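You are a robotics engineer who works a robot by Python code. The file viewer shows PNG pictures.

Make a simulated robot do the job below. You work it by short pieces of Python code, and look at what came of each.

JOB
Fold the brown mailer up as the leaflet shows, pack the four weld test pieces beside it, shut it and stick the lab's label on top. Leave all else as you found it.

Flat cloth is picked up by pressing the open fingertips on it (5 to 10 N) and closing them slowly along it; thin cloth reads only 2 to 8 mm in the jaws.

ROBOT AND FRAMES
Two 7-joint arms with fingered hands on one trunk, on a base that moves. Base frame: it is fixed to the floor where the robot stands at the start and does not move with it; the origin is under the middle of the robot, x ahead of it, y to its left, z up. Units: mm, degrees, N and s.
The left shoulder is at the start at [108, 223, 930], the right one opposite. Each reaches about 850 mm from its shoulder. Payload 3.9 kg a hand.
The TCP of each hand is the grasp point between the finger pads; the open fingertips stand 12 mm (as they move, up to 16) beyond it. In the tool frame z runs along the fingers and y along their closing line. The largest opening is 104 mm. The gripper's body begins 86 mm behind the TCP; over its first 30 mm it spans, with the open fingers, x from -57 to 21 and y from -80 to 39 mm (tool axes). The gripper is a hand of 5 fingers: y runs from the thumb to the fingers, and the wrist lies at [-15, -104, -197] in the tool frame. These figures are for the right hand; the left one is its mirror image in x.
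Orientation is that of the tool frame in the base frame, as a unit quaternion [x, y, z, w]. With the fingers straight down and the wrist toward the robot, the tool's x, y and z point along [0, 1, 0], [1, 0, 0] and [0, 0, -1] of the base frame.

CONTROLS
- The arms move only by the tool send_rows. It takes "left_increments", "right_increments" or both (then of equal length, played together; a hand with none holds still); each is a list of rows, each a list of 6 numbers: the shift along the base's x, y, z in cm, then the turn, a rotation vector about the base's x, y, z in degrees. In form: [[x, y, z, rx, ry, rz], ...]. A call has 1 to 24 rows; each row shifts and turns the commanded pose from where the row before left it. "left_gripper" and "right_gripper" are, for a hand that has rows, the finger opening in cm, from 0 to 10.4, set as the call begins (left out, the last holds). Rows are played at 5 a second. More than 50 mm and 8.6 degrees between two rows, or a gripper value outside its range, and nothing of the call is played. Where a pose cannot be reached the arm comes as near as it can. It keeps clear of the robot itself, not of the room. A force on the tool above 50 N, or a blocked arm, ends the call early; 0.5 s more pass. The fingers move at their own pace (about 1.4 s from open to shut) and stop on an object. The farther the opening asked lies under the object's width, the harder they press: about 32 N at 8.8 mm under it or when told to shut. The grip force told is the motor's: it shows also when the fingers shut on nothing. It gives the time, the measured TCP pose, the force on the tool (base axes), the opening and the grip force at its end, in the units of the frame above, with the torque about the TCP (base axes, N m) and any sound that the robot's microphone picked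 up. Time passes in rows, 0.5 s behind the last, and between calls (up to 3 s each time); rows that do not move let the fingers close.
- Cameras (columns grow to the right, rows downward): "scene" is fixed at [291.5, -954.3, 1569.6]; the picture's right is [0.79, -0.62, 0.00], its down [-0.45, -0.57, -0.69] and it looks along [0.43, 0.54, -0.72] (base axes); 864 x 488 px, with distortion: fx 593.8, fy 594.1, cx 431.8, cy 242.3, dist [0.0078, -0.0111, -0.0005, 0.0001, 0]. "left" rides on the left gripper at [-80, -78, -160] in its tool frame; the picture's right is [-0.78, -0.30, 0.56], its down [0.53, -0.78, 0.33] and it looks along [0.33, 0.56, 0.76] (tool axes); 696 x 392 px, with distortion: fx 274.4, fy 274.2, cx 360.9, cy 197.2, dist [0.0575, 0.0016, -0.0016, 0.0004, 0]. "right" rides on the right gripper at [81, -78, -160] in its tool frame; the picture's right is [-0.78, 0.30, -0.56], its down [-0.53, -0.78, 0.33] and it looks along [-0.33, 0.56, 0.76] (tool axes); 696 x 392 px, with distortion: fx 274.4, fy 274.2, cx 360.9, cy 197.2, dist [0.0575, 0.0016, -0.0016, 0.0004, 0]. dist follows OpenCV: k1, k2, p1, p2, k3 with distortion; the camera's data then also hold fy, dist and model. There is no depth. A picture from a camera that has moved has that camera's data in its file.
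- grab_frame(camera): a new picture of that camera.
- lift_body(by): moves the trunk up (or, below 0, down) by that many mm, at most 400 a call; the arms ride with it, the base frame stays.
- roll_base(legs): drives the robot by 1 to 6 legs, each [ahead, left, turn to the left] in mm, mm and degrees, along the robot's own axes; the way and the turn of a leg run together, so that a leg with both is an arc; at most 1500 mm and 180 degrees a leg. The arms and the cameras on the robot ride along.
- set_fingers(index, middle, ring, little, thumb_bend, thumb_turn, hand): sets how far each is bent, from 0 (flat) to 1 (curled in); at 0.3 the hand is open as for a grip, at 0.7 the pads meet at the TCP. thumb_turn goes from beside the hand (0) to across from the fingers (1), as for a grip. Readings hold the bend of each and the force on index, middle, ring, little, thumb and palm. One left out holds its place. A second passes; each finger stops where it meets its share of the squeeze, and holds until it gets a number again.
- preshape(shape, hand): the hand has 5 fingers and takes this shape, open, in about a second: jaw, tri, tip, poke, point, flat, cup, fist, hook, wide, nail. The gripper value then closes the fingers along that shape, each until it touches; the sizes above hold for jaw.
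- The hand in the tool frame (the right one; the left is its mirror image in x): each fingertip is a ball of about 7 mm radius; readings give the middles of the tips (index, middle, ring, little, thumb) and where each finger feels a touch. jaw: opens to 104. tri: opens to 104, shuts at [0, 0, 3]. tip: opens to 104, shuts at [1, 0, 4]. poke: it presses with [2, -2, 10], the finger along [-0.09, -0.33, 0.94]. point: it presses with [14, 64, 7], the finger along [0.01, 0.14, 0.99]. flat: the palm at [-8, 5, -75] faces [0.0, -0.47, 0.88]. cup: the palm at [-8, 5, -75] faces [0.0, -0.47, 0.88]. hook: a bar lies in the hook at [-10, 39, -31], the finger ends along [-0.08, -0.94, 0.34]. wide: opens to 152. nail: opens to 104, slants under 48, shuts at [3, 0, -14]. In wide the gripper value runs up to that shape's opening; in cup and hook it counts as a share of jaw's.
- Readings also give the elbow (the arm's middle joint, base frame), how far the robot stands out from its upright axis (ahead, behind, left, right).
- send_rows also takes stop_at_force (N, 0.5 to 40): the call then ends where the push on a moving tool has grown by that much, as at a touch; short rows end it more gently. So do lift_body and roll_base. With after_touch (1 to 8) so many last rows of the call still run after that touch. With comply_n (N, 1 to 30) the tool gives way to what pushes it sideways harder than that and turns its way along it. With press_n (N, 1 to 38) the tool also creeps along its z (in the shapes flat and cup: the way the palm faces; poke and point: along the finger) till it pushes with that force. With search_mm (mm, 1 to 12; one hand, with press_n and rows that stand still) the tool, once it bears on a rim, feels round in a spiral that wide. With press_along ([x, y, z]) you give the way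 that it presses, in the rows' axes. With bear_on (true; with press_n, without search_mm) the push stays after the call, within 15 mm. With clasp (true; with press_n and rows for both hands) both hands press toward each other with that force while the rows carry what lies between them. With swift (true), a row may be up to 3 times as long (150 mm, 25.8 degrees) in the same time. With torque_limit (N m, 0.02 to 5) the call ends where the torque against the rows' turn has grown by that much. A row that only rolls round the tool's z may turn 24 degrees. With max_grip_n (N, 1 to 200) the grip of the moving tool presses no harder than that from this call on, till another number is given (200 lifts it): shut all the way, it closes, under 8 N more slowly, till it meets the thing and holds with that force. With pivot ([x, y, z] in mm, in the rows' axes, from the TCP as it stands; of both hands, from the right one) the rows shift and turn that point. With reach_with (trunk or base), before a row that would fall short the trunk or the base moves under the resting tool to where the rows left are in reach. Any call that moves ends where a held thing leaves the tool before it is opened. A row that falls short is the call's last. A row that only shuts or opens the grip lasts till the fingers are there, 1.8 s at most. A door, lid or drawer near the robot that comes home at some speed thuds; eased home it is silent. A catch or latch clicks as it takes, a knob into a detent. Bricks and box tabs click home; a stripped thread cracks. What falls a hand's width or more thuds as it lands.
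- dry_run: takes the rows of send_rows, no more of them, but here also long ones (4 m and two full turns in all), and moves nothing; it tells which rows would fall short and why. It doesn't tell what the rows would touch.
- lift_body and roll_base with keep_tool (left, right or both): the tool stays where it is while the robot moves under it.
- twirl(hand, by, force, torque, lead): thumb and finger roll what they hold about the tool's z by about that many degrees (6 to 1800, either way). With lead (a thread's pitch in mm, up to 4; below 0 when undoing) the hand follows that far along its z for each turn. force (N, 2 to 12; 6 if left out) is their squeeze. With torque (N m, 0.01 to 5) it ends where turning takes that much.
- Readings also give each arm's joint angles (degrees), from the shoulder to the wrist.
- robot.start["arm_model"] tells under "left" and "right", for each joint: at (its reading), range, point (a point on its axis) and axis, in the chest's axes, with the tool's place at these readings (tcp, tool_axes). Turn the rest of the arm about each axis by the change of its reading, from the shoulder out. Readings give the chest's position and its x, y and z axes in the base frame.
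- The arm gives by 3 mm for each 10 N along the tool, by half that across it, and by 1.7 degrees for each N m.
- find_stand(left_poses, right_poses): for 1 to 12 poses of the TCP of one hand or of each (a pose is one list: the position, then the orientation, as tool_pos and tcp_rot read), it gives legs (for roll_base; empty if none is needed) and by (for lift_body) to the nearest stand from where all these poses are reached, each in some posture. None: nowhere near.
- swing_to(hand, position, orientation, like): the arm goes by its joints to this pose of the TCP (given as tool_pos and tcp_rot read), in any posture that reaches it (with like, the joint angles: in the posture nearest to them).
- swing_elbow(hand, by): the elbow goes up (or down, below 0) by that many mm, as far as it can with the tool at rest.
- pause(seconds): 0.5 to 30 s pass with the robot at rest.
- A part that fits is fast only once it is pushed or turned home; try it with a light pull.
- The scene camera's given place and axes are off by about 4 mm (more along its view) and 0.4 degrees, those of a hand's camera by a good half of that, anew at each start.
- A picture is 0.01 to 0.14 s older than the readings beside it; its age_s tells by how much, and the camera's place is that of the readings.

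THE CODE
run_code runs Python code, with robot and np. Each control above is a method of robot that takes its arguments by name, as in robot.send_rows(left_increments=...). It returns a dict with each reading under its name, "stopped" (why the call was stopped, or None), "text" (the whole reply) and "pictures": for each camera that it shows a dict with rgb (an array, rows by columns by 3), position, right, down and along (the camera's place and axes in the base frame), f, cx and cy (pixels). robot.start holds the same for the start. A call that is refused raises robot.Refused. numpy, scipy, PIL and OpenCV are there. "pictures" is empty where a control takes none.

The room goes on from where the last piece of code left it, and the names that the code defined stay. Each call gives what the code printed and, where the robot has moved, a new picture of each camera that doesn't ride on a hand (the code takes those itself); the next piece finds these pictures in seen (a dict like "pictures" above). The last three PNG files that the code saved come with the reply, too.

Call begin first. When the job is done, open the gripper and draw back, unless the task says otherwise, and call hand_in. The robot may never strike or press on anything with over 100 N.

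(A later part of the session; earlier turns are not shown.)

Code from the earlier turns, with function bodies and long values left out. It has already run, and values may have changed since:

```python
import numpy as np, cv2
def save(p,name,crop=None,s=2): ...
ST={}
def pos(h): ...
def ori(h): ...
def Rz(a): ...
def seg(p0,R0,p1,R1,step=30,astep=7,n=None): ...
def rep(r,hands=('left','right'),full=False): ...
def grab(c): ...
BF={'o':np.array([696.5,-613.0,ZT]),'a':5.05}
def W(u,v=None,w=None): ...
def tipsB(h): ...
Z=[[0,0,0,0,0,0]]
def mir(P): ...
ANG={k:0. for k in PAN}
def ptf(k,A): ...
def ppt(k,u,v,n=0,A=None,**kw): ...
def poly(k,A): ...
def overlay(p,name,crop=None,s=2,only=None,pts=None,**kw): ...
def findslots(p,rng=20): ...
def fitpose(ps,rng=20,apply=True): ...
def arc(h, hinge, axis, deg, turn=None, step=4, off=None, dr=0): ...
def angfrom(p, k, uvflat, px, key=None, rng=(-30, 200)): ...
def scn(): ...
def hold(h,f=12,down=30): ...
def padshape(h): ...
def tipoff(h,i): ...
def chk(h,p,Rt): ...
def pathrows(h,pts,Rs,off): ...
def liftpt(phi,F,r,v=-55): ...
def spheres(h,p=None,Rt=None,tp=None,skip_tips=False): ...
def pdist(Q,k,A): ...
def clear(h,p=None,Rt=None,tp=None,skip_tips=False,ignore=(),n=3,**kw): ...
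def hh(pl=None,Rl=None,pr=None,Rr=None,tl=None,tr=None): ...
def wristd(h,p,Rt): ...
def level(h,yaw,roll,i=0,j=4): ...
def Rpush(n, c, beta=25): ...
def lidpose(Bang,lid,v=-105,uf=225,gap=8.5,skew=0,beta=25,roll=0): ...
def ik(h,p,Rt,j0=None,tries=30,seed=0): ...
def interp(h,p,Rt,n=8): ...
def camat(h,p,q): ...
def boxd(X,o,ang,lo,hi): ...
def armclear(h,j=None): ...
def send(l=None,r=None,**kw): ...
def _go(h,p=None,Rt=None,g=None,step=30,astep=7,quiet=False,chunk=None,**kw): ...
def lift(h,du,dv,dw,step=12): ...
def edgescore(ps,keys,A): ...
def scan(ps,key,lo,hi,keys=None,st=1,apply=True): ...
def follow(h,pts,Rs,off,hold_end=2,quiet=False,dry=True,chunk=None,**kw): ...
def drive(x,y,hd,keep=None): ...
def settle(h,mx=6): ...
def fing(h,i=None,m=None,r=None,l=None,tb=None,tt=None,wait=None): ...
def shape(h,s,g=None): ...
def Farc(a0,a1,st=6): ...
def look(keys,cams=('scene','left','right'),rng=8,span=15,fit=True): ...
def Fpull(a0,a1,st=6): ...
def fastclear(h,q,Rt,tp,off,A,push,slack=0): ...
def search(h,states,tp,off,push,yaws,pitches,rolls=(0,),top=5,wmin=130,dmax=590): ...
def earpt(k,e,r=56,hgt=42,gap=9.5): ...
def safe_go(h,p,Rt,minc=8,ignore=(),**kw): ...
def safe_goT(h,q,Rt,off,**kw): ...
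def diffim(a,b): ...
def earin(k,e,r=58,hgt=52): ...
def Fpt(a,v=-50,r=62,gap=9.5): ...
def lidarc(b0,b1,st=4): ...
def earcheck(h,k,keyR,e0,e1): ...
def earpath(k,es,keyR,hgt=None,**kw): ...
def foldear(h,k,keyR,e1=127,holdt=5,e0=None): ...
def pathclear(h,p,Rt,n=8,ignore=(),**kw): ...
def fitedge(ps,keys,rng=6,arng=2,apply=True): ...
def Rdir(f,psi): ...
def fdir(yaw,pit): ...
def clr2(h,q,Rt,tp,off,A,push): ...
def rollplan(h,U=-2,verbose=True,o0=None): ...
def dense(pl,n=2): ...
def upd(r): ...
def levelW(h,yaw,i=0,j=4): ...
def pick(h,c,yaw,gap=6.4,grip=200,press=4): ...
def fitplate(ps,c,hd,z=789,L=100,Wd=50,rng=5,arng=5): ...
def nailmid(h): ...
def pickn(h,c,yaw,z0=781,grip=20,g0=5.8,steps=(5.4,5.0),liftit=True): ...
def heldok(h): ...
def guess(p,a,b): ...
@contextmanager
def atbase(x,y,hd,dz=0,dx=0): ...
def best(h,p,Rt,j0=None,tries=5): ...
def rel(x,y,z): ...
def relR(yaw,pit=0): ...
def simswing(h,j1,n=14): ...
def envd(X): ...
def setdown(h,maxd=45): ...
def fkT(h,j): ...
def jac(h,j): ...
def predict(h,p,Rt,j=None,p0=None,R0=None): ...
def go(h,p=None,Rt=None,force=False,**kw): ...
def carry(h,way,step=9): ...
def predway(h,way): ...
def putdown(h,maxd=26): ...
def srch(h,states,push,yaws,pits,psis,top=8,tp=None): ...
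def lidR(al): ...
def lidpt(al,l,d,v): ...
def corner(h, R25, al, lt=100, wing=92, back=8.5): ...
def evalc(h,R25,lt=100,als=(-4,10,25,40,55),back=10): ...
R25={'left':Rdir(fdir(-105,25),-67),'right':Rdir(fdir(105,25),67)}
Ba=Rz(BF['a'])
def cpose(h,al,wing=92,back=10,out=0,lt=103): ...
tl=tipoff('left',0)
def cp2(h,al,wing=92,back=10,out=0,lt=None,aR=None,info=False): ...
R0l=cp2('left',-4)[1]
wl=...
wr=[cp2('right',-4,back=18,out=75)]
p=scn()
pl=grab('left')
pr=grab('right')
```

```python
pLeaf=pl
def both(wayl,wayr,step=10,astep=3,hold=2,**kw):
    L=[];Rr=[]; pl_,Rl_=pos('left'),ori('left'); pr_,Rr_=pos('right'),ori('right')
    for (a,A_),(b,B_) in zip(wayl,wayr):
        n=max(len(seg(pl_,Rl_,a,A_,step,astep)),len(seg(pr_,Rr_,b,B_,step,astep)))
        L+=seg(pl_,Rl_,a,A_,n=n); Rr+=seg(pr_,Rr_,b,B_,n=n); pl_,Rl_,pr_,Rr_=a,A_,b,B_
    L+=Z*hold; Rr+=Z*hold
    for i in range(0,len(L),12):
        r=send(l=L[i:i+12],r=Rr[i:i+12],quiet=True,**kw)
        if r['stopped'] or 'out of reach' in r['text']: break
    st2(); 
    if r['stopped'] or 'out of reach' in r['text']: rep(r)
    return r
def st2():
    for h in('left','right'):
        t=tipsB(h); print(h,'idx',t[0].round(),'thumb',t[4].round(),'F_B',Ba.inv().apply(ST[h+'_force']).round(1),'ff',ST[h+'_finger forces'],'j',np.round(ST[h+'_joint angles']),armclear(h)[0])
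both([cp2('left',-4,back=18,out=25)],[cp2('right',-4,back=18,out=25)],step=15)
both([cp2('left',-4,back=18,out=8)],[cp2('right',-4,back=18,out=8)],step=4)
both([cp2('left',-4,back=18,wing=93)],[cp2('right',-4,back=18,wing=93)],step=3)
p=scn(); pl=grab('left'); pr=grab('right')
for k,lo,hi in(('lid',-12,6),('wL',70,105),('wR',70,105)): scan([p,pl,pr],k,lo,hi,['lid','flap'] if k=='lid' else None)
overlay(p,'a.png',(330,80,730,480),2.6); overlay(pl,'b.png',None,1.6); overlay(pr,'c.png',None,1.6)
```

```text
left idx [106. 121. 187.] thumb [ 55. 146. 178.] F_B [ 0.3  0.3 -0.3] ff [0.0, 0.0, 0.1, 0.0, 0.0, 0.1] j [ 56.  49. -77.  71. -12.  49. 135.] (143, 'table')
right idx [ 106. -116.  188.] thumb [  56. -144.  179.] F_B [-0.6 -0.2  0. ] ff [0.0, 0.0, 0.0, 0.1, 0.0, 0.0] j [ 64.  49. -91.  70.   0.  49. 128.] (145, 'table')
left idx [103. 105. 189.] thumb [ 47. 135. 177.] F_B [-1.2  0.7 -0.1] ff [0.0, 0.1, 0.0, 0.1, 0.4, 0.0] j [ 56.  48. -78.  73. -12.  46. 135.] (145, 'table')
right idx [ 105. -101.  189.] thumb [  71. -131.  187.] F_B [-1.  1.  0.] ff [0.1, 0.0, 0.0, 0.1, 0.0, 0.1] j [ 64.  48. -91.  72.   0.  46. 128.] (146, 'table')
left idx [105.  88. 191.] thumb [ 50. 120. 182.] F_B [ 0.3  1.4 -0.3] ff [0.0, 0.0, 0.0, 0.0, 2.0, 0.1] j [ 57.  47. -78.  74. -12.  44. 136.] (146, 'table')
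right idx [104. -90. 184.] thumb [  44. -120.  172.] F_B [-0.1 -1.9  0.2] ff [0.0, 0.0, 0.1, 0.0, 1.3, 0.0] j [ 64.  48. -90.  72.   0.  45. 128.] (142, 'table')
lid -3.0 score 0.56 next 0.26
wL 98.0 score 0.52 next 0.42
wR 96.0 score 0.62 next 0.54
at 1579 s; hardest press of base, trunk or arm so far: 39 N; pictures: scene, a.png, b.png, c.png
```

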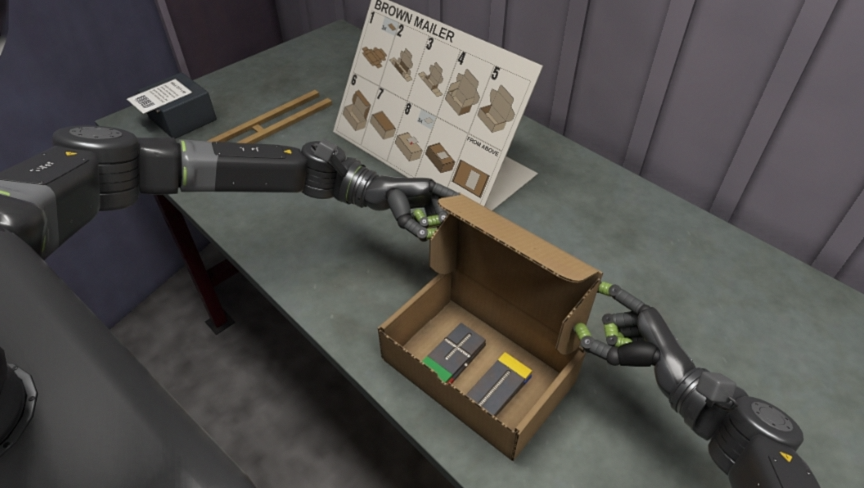

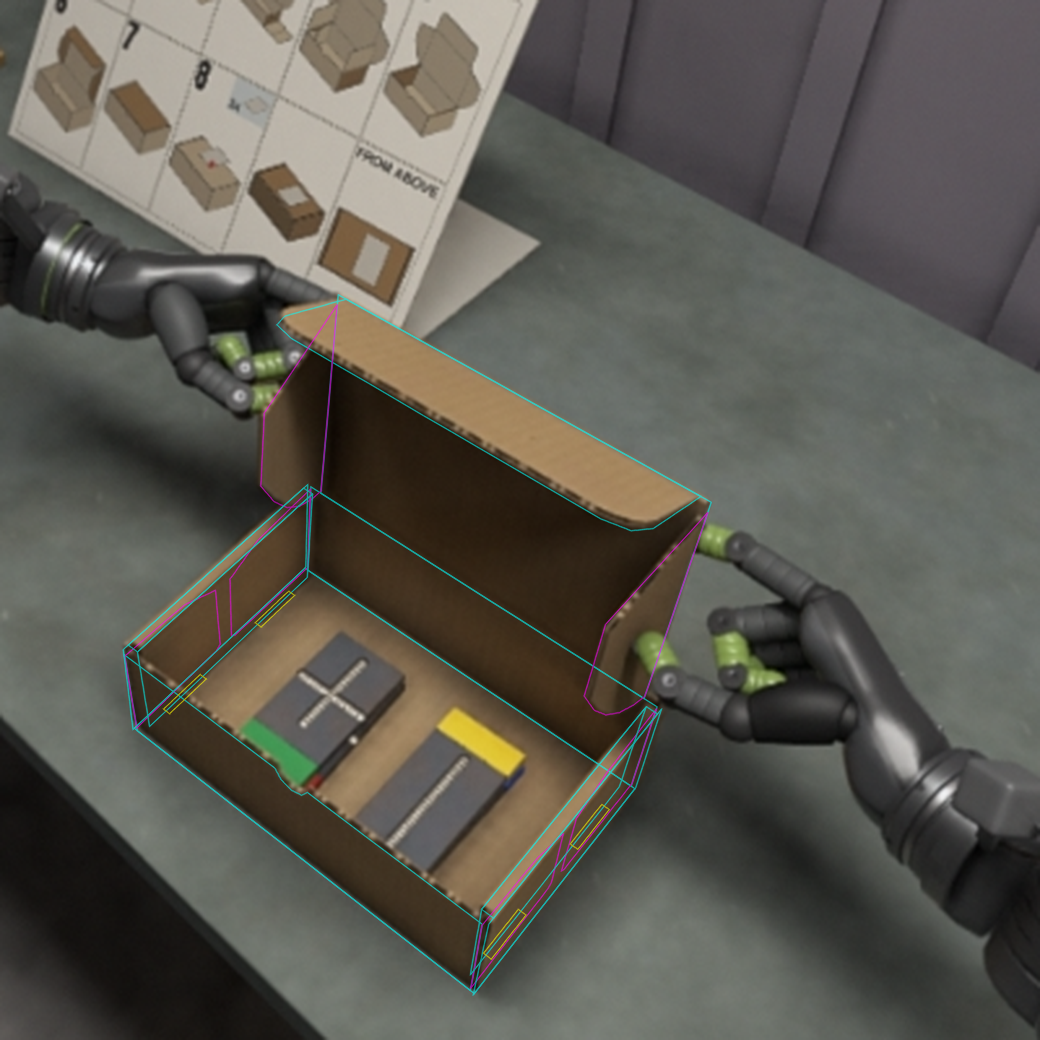

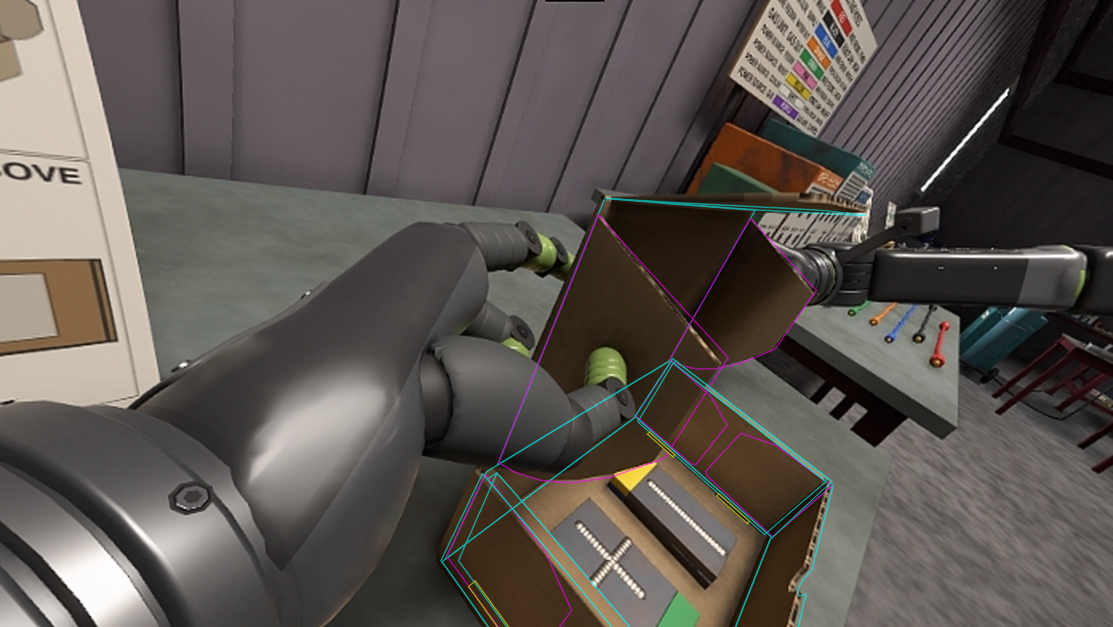

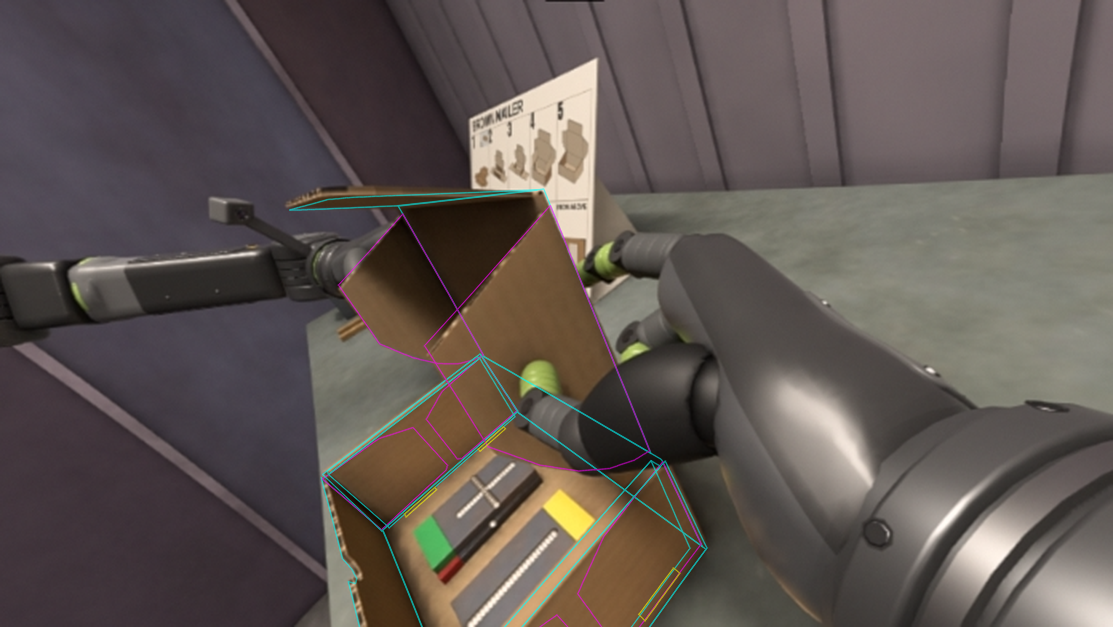

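```python
for i in range(3):
    upd(robot.pause(seconds=0.5)); print(ST['left_bend'],ST['left_fingertips'][4],ST['right_bend'],ST['right_fingertips'][4],ST['left_finger forces'][4],ST['right_finger forces'][4])
st2()
```

```text
[0.29, 1.0, 1.0, 1.0, 0.79, 0.88] [-17.4, 0.6, -7.8] [0.29, 1.0, 1.0, 1.0, 0.65, 0.88] [17.1, -2.5, -4.8] 1.9 1.2
[0.29, 1.0, 1.0, 1.0, 0.79, 0.88] [-17.4, 0.6, -7.8] [0.29, 1.0, 1.0, 1.0, 0.65, 0.88] [17.1, -2.5, -4.8] 1.8 1.1
[0.29, 1.0, 1.0, 1.0, 0.79, 0.88] [-17.4, 0.6, -7.8] [0.29, 1.0, 1.0, 1.0, 0.65, 0.88] [17.1, -2.5, -4.8] 1.7 1.1
left idx [105.  88. 191.] thumb [ 50. 119. 182.] F_B [-0.4  1.6 -0.5] ff [0.0, 0.0, 0.0, 0.0, 1.7, 0.1] j [ 57.  47. -78.  74. -12.  44. 136.] (146, 'table')
right idx [104. -90. 183.] thumb [  46. -120.  172.] F_B [-0.3 -1.2  0.4] ff [0.0, 0.0, 0.0, 0.1, 1.1, 0.0] j [ 64.  48. -90.  72.   0.  45. 128.] (142, 'table')
at 1581 s; hardest press of base, trunk or arm so far: 39 N; pictures: scene
```

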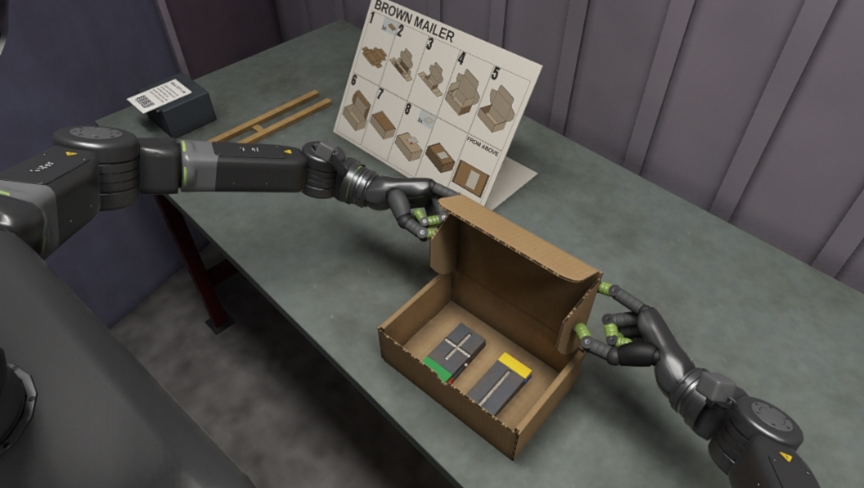

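```python
for h in R25: cp2(h,-4,wing=92.5,back=11,info=True); cp2(h,25,wing=92.5,back=11,info=True)
def rot2(als,wing=92.5,back=11,**kw):
    return both([cp2('left',a,wing=wing,back=back) for a in als],[cp2('right',a,wing=wing,back=back) for a in als],step=5,astep=3,**kw)
rot2([-4,2,8]); rot2([14,20,26])
p=scn(); pl=grab('left'); pr=grab('right')
for k,lo,hi in(('lid',10,40),('flap',55,85),('wL',80,105),('wR',80,105)): scan([p,pl,pr],k,lo,hi,['lid','flap'] if k=='lid' else None)
overlay(p,'a.png',(330,80,730,480),2.6); save(pl,'b.png',None,1.6); save(pr,'c.png',None,1.6)
```

```text
left -4 thumb l,d 95 43 B [ 43. 119. 181.] index l,v 109 88 [(-1, 'lid', 'mid'), (2, 'wL', 'mid'), (31, 'flap', 'pip')]
left 25 thumb l,d 101 45 B [ -4. 119. 156.] index l,v 97 88 [(1, 'lid', 'mid'), (3, 'wL', 'mid'), (42, 'flap', 'pip')]
right -4 thumb l,d 95 46 B [  40. -119.  180.] index l,v 110 -88 [(-2, 'lid', 'mid'), (0, 'wR', 'mid'), (31, 'flap', 'pip')]
right 25 thumb l,d 101 48 B [  -7. -119.  154.] index l,v 98 -88 [(-1, 'lid', 'mid'), (2, 'wR', 'mid'), (41, 'flap', 'pip')]
left idx [ 75.  89. 188.] thumb [ 23. 120. 174.] F_B [0.4 1.3 1.4] ff [0.7, 0.0, 0.0, 0.0, 0.9, 0.0] j [ 52.  50. -75.  81. -12.  40. 129.] (137, 'table')
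right idx [ 76. -91. 190.] thumb [  18. -122.  173.] F_B [ 0.1 -1.1  0.5] ff [0.4, 0.1, 0.1, 0.0, 0.7, 0.0] j [ 59.  52. -87.  80.   1.  41. 120.] (138, 'table')
left idx [ 49.  86. 175.] thumb [ -3. 117. 154.] F_B [1.5 1.5 0.7] ff [1.6, 0.1, 0.1, 0.1, 1.4, 0.1] j [ 44.  52. -70.  84. -10.  39. 118.] (114, 'table')
right idx [ 49. -87. 176.] thumb [ -10. -124.  153.] F_B [ 0.5 -1.4  1.5] ff [1.2, 0.1, 0.1, 0.1, 1.0, 0.0] j [ 54.  53. -85.  84.   4.  40. 109.] (118, 'table')
lid 23.0 score 0.62 next 0.22
flap 65.0 score 0.94 next 0.72
wL 96.0 score 0.46 next 0.39
wR 94.0 score 0.58 next 0.48
at 1585 s; hardest press of base, trunk or arm so far: 39 N; pictures: scene, a.png, b.png, c.png
```

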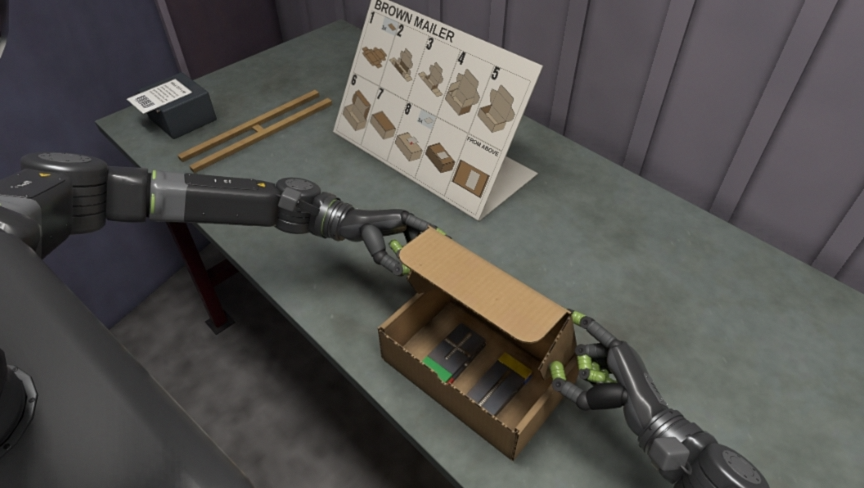

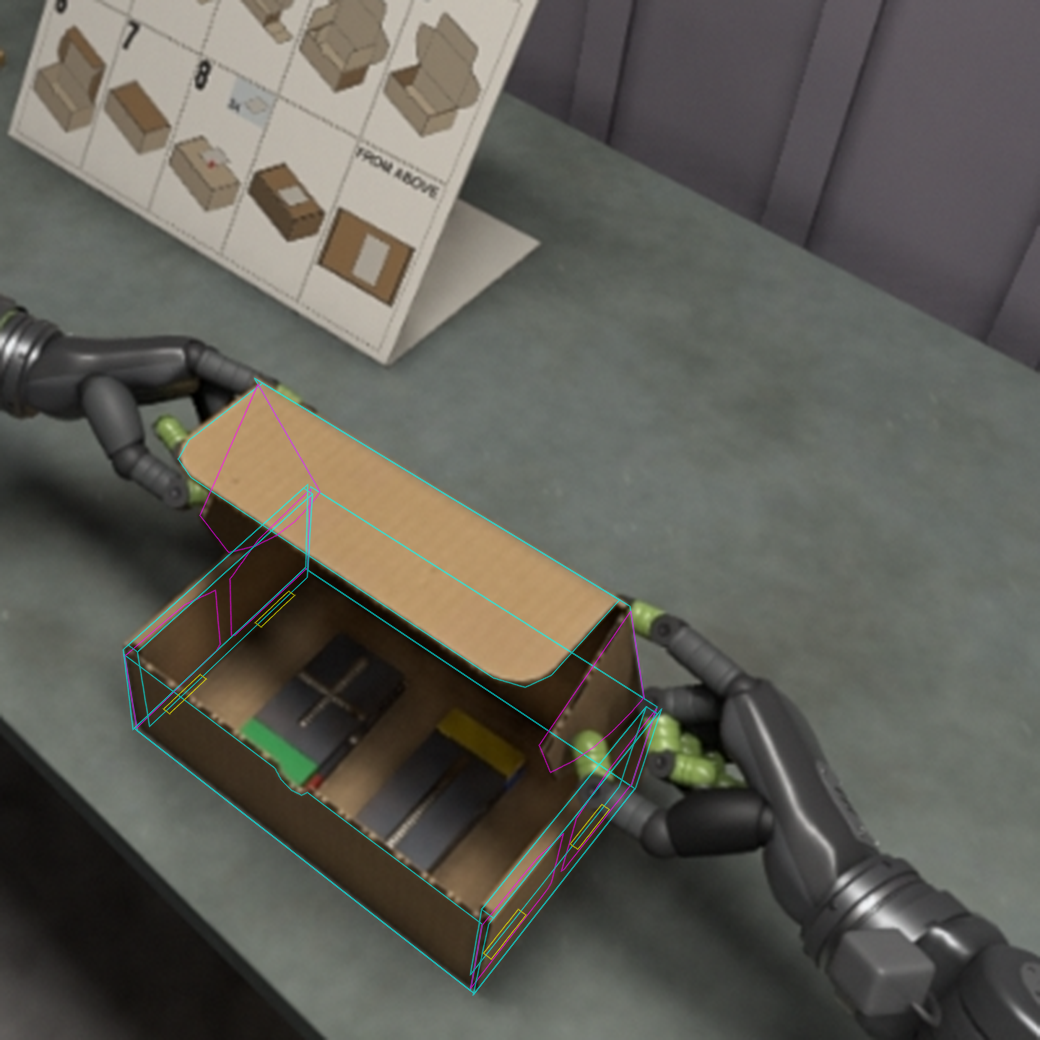

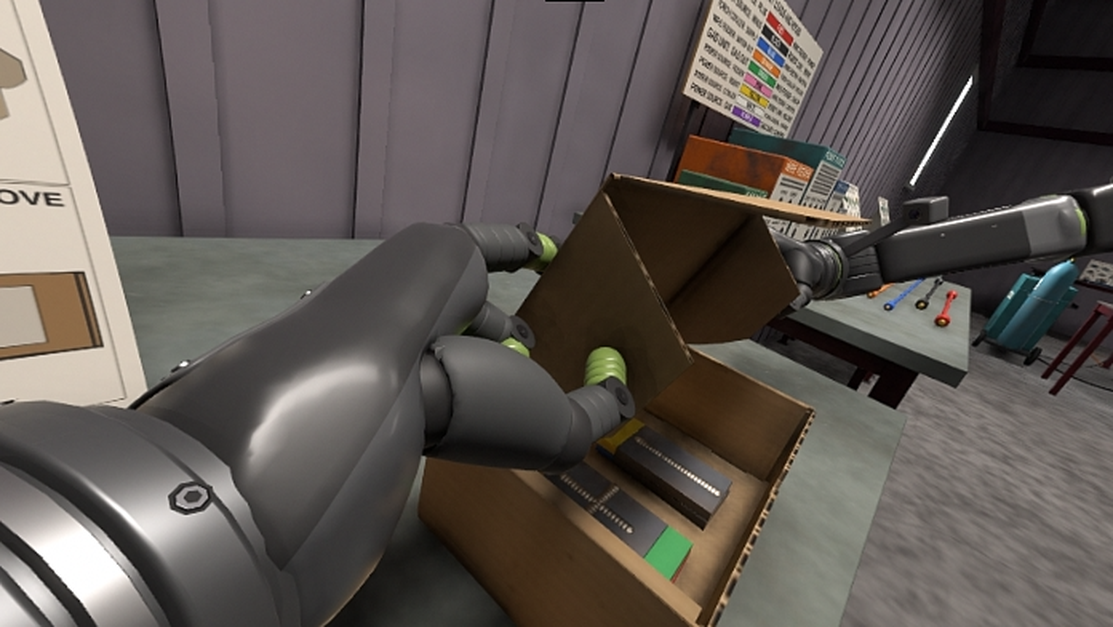

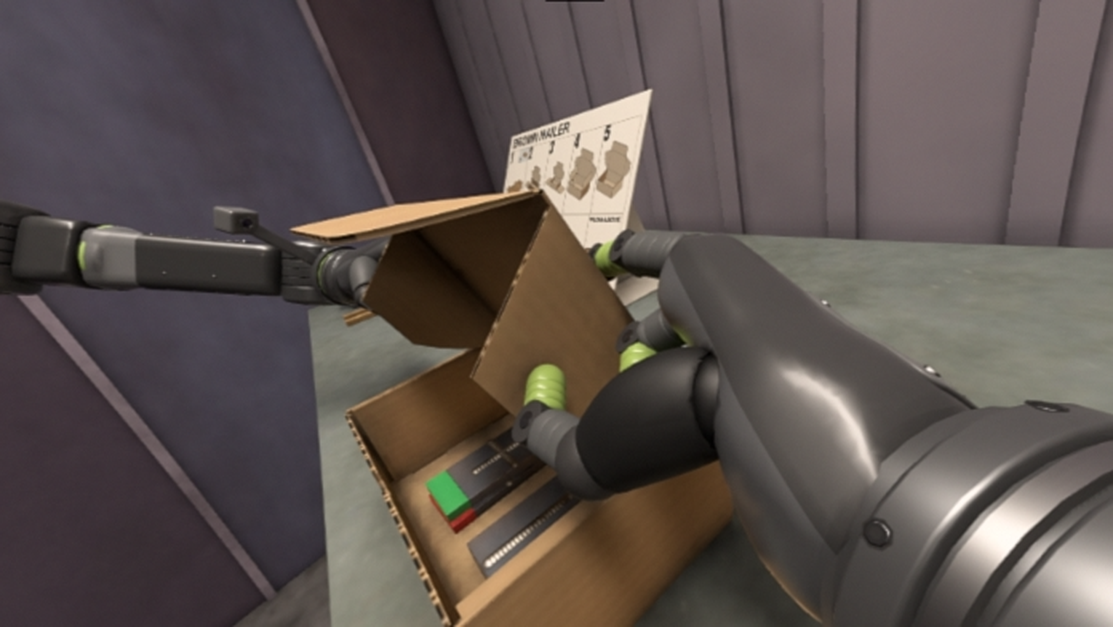

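```python
print(ST['left_fingertips'][4],ST['right_fingertips'][4])
r=rot2([31,36],wing=92)
if max(np.linalg.norm(ST['left_force']),np.linalg.norm(ST['right_force']))<5:
    r=rot2([41,46],wing=92)
    if max(np.linalg.norm(ST['left_force']),np.linalg.norm(ST['right_force']))<5: r=rot2([50,54],wing=91)
p=scn(); pl=grab('left'); pr=grab('right')
for k,lo,hi in(('lid',25,65),('flap',55,85),('wL',80,105),('wR',80,105)): scan([p,pl,pr],k,lo,hi,['lid','flap'] if k=='lid' else None)
overlay(p,'a.png',(330,80,730,480),2.6); save(pl,'b.png',None,1.6); save(pr,'c.png',None,1.6)
```

```text
[-16.5, 1.5, -8.3] [15.8, -7.2, -11.9]
left idx [ 33.  89. 166.] thumb [-20. 118. 140.] F_B [0.5 0.7 0.9] ff [1.5, 0.0, 0.0, 0.0, 1.1, 0.1] j [ 40.  52. -68.  85. -10.  40. 112.] (100, 'table')
right idx [ 33. -82. 164.] thumb [ -23. -120.  137.] F_B [ 1.8 -1.4  1.6] ff [2.0, 0.0, 0.0, 0.0, 1.1, 0.0] j [ 50.  53. -82.  85.   5.  40. 101.] (100, 'table')
left idx [ 23.  91. 153.] thumb [-29. 121. 123.] F_B [0.1 0.9 1.5] ff [1.7, 0.0, 0.0, 0.1, 0.9, 0.0] j [ 36.  51. -65.  84.  -9.  42. 105.] (79, 'table')
right idx [ 20. -80. 152.] thumb [ -35. -119.  120.] F_B [ 0.9 -1.5  2.5] ff [2.2, 0.0, 0.0, 0.0, 0.7, 0.0] j [ 46.  52. -80.  84.   5.  42.  95.] (80, 'table')
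  (arm clearance left (64, 'table') )
  (arm clearance right (64, 'table') )
left idx [ 14.  90. 143.] thumb [-35. 121. 110.] F_B [0.5 1.4 2.5] ff [2.7, 0.0, 0.0, 0.0, 0.9, 0.0] j [ 33.  50. -64.  83.  -9.  43. 100.] (64, 'table')
right idx [ 18. -84. 141.] thumb [ -35. -120.  106.] F_B [ 0.7 -1.3  1. ] ff [1.3, 0.0, 0.0, 0.0, 1.1, 0.0] j [ 43.  51. -78.  82.   6.  43.  90.] (64, 'table')
lid 52.0 score 0.54 next 0.25
flap 64.0 score 0.64 next 0.58
wL 95.0 score 0.34 next 0.30
wR 101.0 score 0.45 next 0.36
at 1589 s; hardest press of base, trunk or arm so far: 39 N; pictures: scene, a.png, b.png, c.png
```

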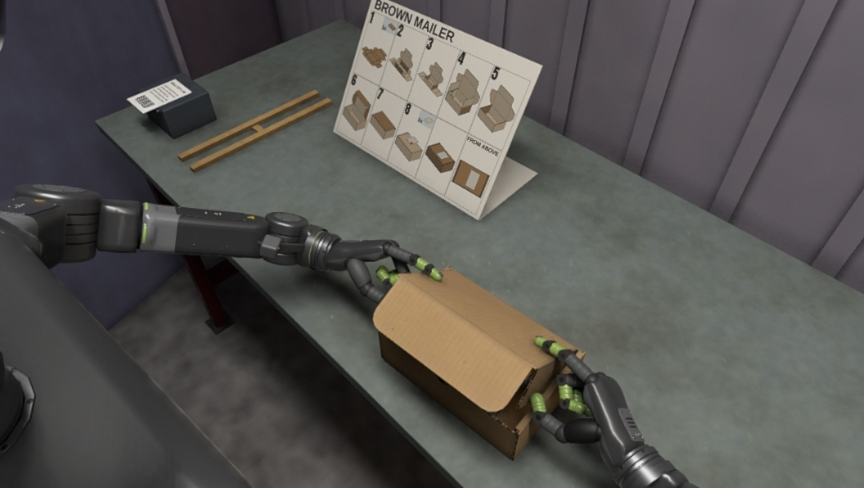

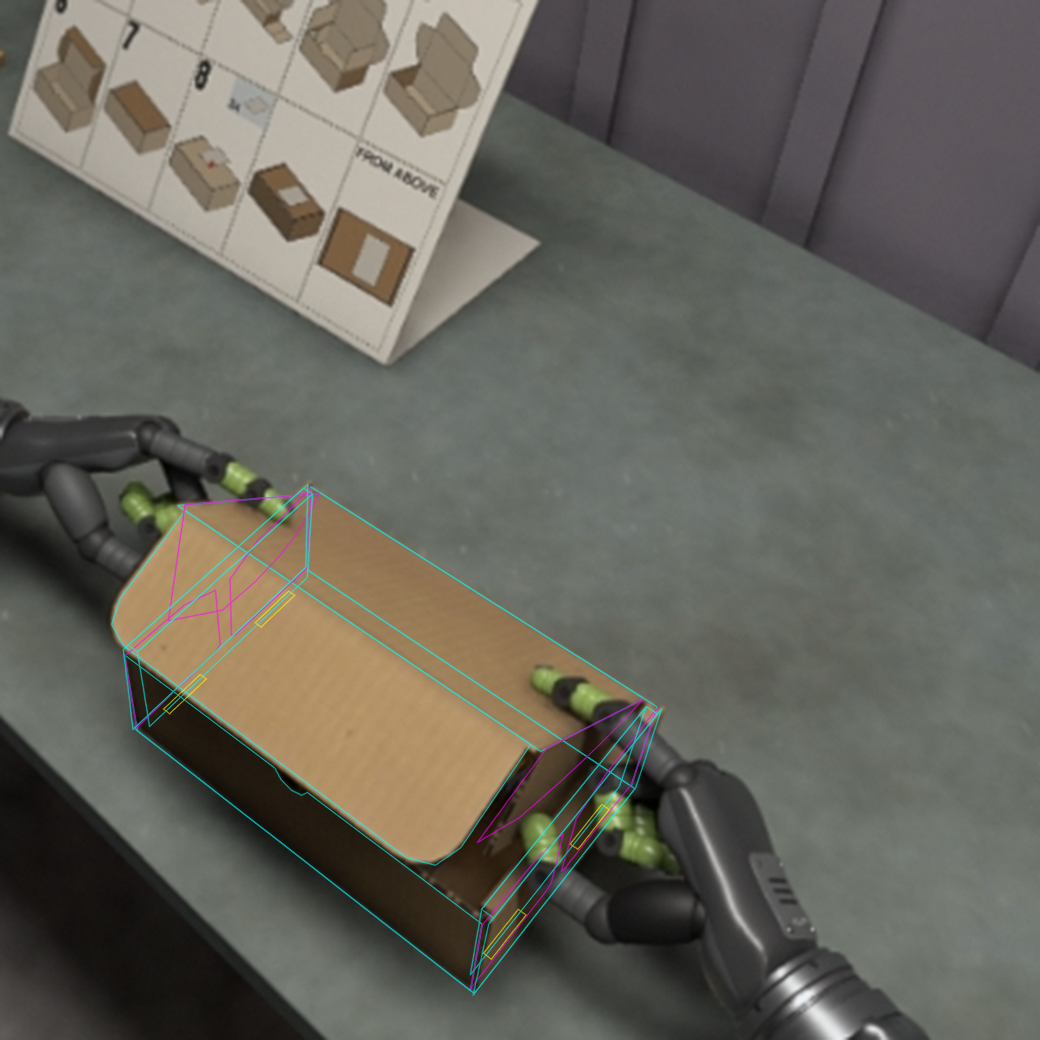

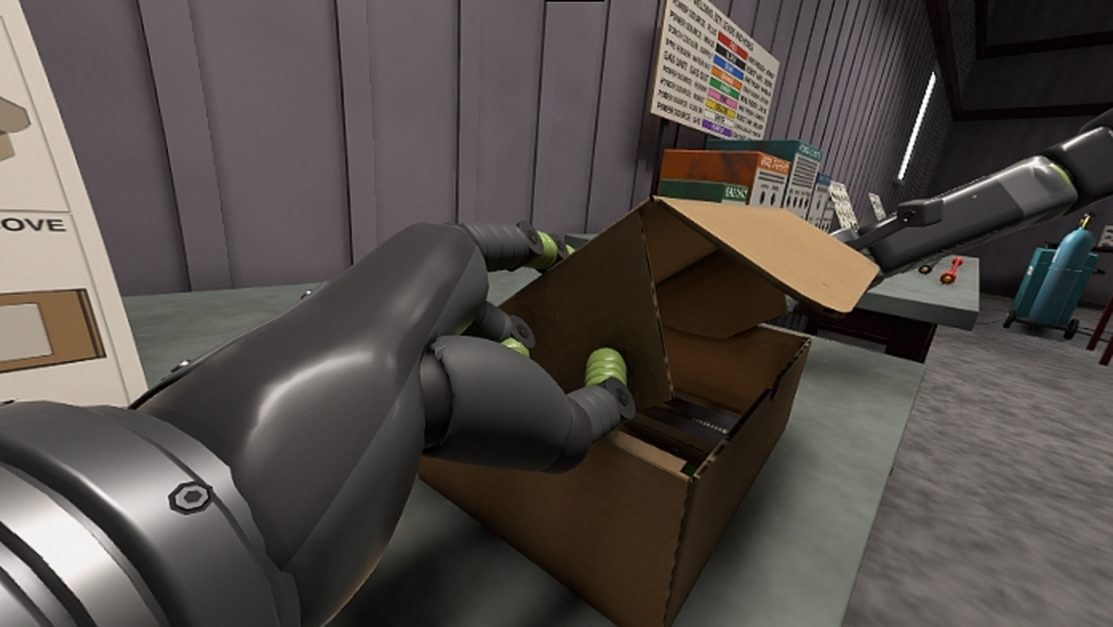

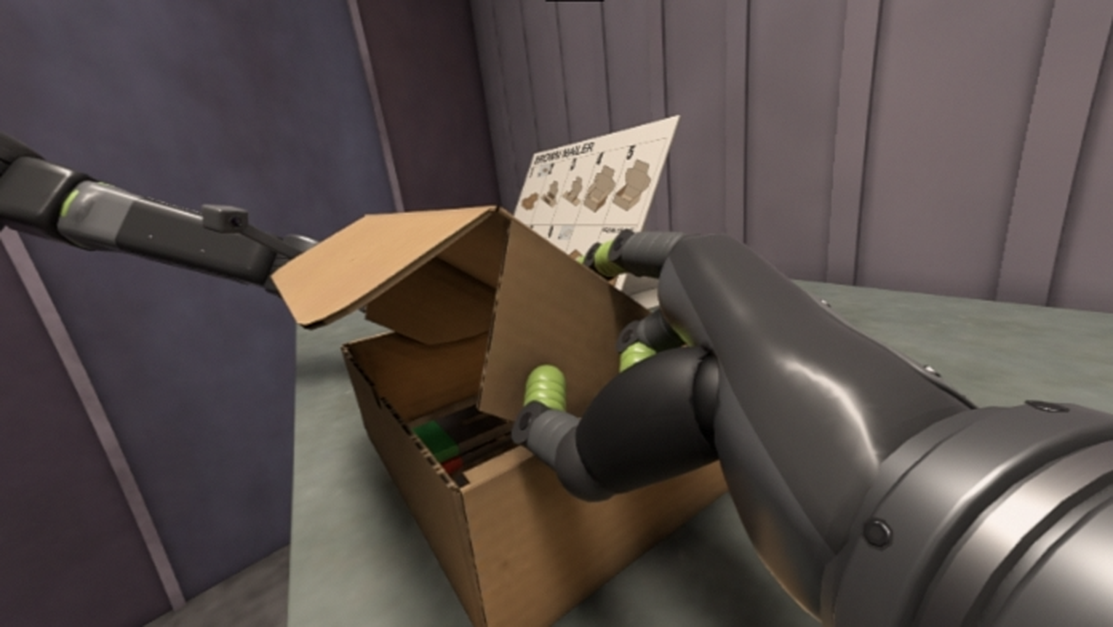

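```python
upd(robot.pause(seconds=5))
nb=Ba.apply(lidR(52).apply([1,0,0]))
def offp(h,dv,dn): 
    sg=1 if h=='left' else -1
    return (pos(h)+Ba.apply([0,sg*dv,0])+nb*dn,ori(h))
both([offp('left',12,8),offp('left',25,30),offp('left',70,45)],[offp('right',12,8),offp('right',25,30),offp('right',70,45)],step=8)
shape('left','point'); shape('right','point')
p=scn(); pl=grab('left'); pr=grab('right')
ANG['wL']=ANG['wR']=89
for k,lo,hi in(('lid',25,65),('flap',55,85),('lid',25,65)): scan([p,pl,pr],k,lo,hi,['lid','flap'] if k=='lid' else None)
print(fitedge([p,pl,pr],['F','oL','oR','bL','bR','lid'],rng=3,arng=1,apply=False)); st2()
overlay(p,'a.png',(330,80,730,480),2.6); overlay(pl,'b.png',None,1.6); overlay(pr,'c.png',None,1.6)
```

```text
(arm clearance right (69, 'table') )
left idx [ 18.  96. 145.] thumb [-31. 127. 116.] F_B [0.4 1.5 1.1] ff [1.2, 0.0, 0.0, 0.0, 0.1, 0.0] j [ 34.  51. -64.  83.  -9.  43. 101.] (70, 'table')
right idx [ 20. -92. 142.] thumb [ -32. -129.  109.] F_B [ 0.8  0.  -0.3] ff [0.2, 0.1, 0.1, 0.0, 0.1, 0.0] j [ 44.  52. -78.  82.   6.  44.  91.] (69, 'table')
t=1595 stopped=stopped in row 3 (right hand): the held thing left the tool; the commanded pose is now the measured one
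  left pos [ 589.3 -498.6  880.8] F [0.1 1.5 1.1] gap 49.4 gf 0.7 ff [1.2, 0.0, 0.0, 0.0, 0.1, 0.0]
  right pos [ 642.  -739.9  877.9] F [ 0.8  0.2 -0.3] gap 55.7 gf 0.1 ff [0.2, 0.1, 0.1, 0.0, 0.1, 0.0]
  TEXT: left joints allow a turn about the tool's z of: [300.0, -80.0] | right joints allow a turn about the tool's z of: [80.0, -300.0] | hardest press of base, trunk or arm so far: 39 N | stops so far: 4 | stopped in row 3 (right hand): the held thing left the tool; the commanded pose is now the measured one
lid 51.0 score 0.54 next 0.19
flap 63.0 score 0.68 next 0.58
lid 51.0 score 0.55 next 0.19
fitedge [ 0.7 -0.2 -0.1] score 0.47 from 0.45
[ 0.7 -0.2 -0.1]
left idx [ 15.  97. 143.] thumb [ -8. 132. 140.] F_B [1.4 0.3 2.6] ff [2.3, 0.0, 0.1, 0.0, 0.0, 0.0] j [ 34.  50. -64.  82.  -9.  44. 101.] (68, 'table')
right idx [ 20. -92. 141.] thumb [  -3. -128.  139.] F_B [-0.4 -0.2 -0.4] ff [0.1, 0.1, 0.0, 0.1, 0.1, 0.1] j [ 44.  52. -78.  82.   6.  44.  91.] (69, 'table')
at 1600 s; hardest press of base, trunk or arm so far: 39 N; pictures: scene, a.png, b.png, c.png
```

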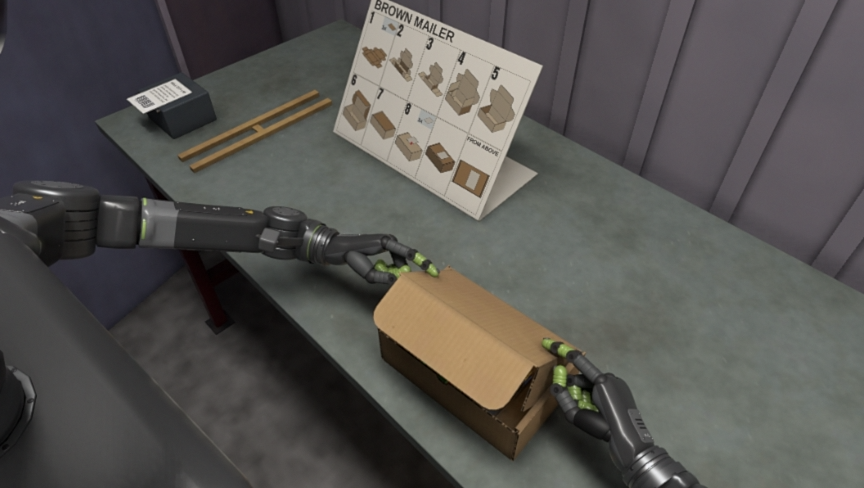

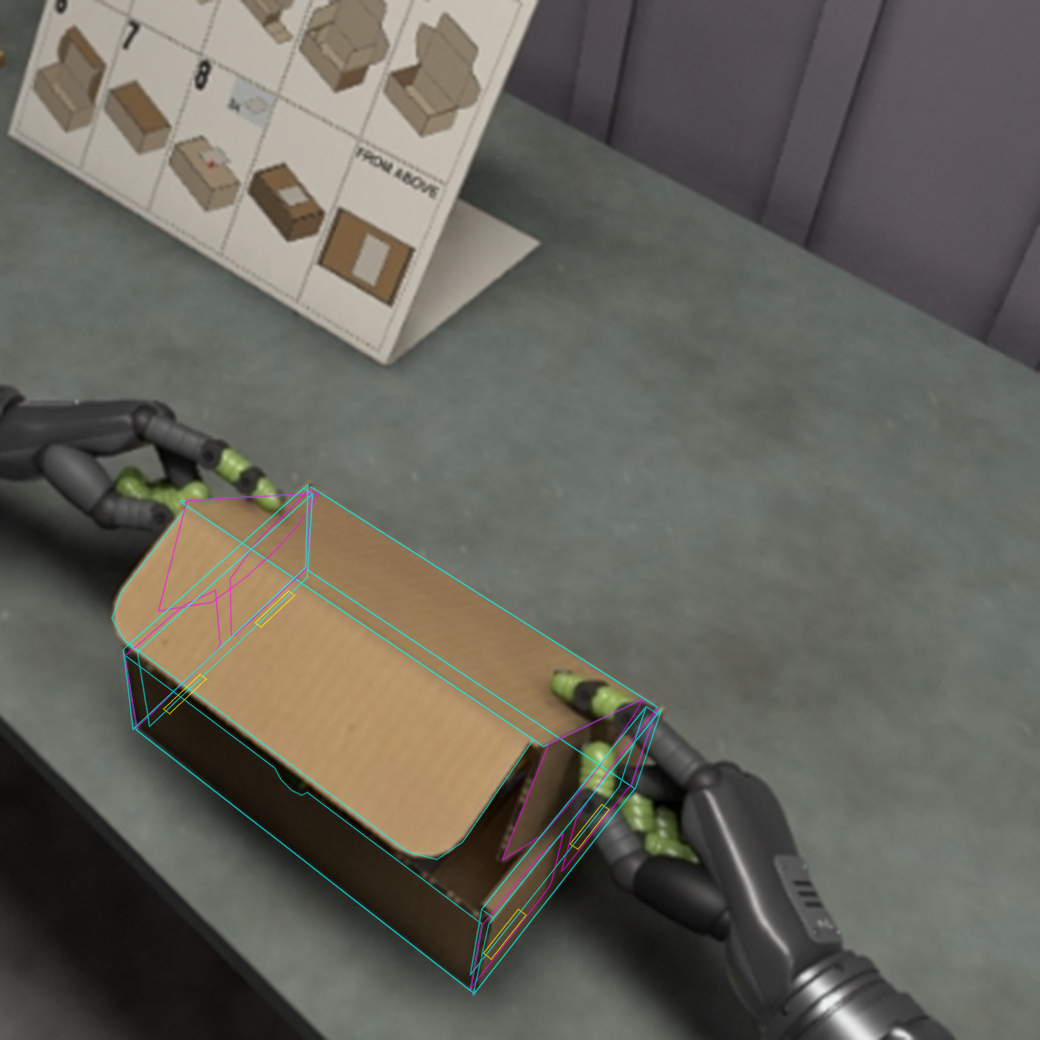

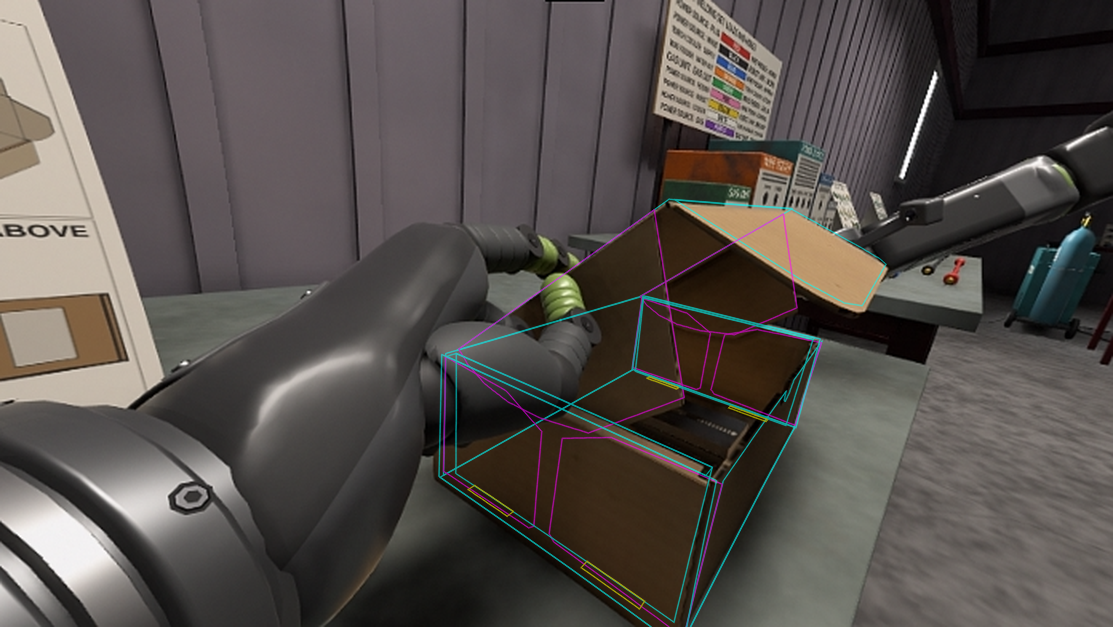

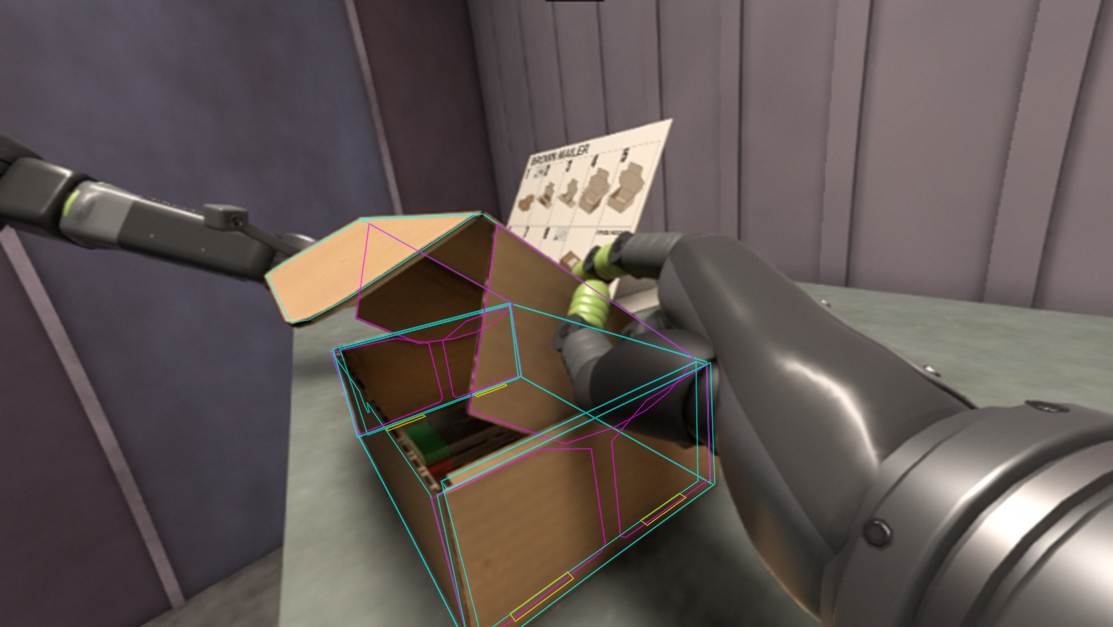

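```python
offl=tipoff('left',0); offr=tipoff('right',0); print(offl,offr)
def flappt(al,ph,r,v,n=8.5):
    th=np.radians(al+ph); h=lidpt(al,154,0,v); return h+np.array([-np.sin(th),0,np.cos(th)])*r+np.array([np.cos(th),0,np.sin(th)])*n
print(flappt(55,107,50,0,0), ppt('flap',364,0,0,lid=55,flap=107))
sR=[(lidpt(a,118,-8.5,-35),dict(ANG,lid=a,flap=f)) for a,f in((51,63),(66,104),(90,90))]
srch('right',sR,['lid'],(40,55,70,85,100),(25,35,45,55),(20,35,50,65,80),top=10)
sL=[(flappt(a,f,50,35),dict(ANG,lid=a,flap=f)) for a,f in((53,63),(53,85),(55,107),(66,105))]
print([s[0].round() for s in sL])
srch('left',sL,['flap'],(-30,-45,-60,-75,-90),(10,20,30,40),(-20,-35,-50,-65,-80),top=10)
```

```text
[-14.1  62.5   0.2] [14.2 63.   0.1]
[-62.6   0.  123.3] [-61.5   0.  124.5]
((40, 45, 80), -6, ('flap', 'mid'), 320, 348, array([-248.,  -29.,  262.])) (18, 2) (74, 'table') [ -9.  -5. -35. 132. -39. -75.  81.]
((85, 55, 50), -8, ('lid', 'prox'), 355, 374, array([-135., -244.,  250.])) (34, 4) (86, 'table') [  68.   62. -100.  120.   -0.  -11.   96.]
((100, 55, 20), -8, ('lid', 'pip'), 490, 503, array([   7., -286.,  229.])) (57, 3) (77, 'table') [ 66.  48. -90.  84. -23.  45.  92.]
((55, 25, 80), -8, ('flap', 'mcp'), 322, 365, array([-254., -110.,  194.])) (24, 4) (71, 'table') [-20.   2. -18. 130.  -4. -38.  67.]
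((70, 55, 20), -8, ('lid', 'pip'), 380, 401, array([-121., -260.,  229.])) (40, 4) (82, 'table') [ 56.  61. -88. 114.  -9.  -0.  83.]
((85, 55, 20), -8, ('lid', 'pip'), 433, 450, array([ -59., -281.,  229.])) (54, 4) (79, 'table') [ 63.  56. -91. 100. -19.  23.  92.]
((70, 45, 20), -8, ('iR', 'pip'), 405, 432, array([-123., -267.,  185.])) (45, 4) (78, 'table') [ 35.  57. -68. 109.  -0.   9.  67.]
((85, 55, 35), -8, ('lid', 'mid'), 393, 412, array([-100., -267.,  237.])) (43, 4) (84, 'table') [ 66.  60. -97. 111. -13.   6.  97.]
((55, 55, 20), -8, ('flap', 'prox'), 334, 362, array([-175., -223.,  229.])) (29, 4) (81, 'table') [ 34.  58. -67. 125.  -4. -24.  72.]
((40, 35, 80), -8, ('flap', 'pip'), 327, 363, array([-259.,  -38.,  229.])) (6, 2) (72, 'table') [-22. -17. -24. 131. -36. -50.  72.]
[array([-93.,  35., 161.]), array([-84.,  35., 144.]), array([-71.,  35., 126.]), array([-78.,  35.,  97.])]
((-30, 10, -35), 9, ('F', 'tip'), 432, 494, array([-320.,   83.,   44.])) (12, 2) (62, 'table') [-34. -11. -13. 106.  -9.  32.  28.]
((-30, 10, -50), 9, ('F', 'tip'), 421, 481, array([-335.,   49.,   68.])) (4, 2) (62, 'table') [-39. -19. -14. 110.  -9.  26.  35.]
((-30, 10, -65), 9, ('F', 'tip'), 404, 462, array([-345.,   20.,  100.])) (-4, 2) (62, 'table') [-44. -27. -16. 114. -10.  19.  42.]
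((-30, 10, -80), 9, ('F', 'tip'), 384, 438, array([-349.,   -1.,  138.])) (-12, 2) (63, 'table') [-49. -35. -19. 119. -13.  10.  50.]
((-30, 20, -20), 9, ('F', 'tip'), 394, 458, array([-317.,  130.,   72.])) (20, 2) (70, 'table') [-35.  -3. -13. 115. -20.  20.  29.]
((-30, 20, -35), 9, ('F', 'tip'), 389, 451, array([-334.,   92.,   84.])) (10, 2) (69, 'table') [-39. -13. -13. 117. -21.  17.  35.]
((-30, 20, -50), 9, ('F', 'tip'), 381, 441, array([-346.,   56.,  107.])) (0, 2) (69, 'table') [-44. -23. -14. 119. -23.  12.  41.]
((-30, 20, -65), 9, ('F', 'tip'), 370, 426, array([-351.,   24.,  137.])) (-9, 2) (68, 'table') [-49. -32. -17. 122. -27.   6.  49.]
((-30, 20, -80), 9, ('F', 'tip'), 357, 409, array([-350.,   -0.,  174.])) (-18, 2) (68, 'table') [-54. -41. -22. 126. -33.  -1.  59.]
((-30, 30, -20), 9, ('F', 'tip'), 350, 413, array([-327.,  136.,  115.])) (24, 2) (72, 'table') [-37.   1. -15. 125. -33.   3.  41.]
at 1600 s; hardest press of base, trunk or arm so far: 39 N; pictures: none, as the robot has not moved
```

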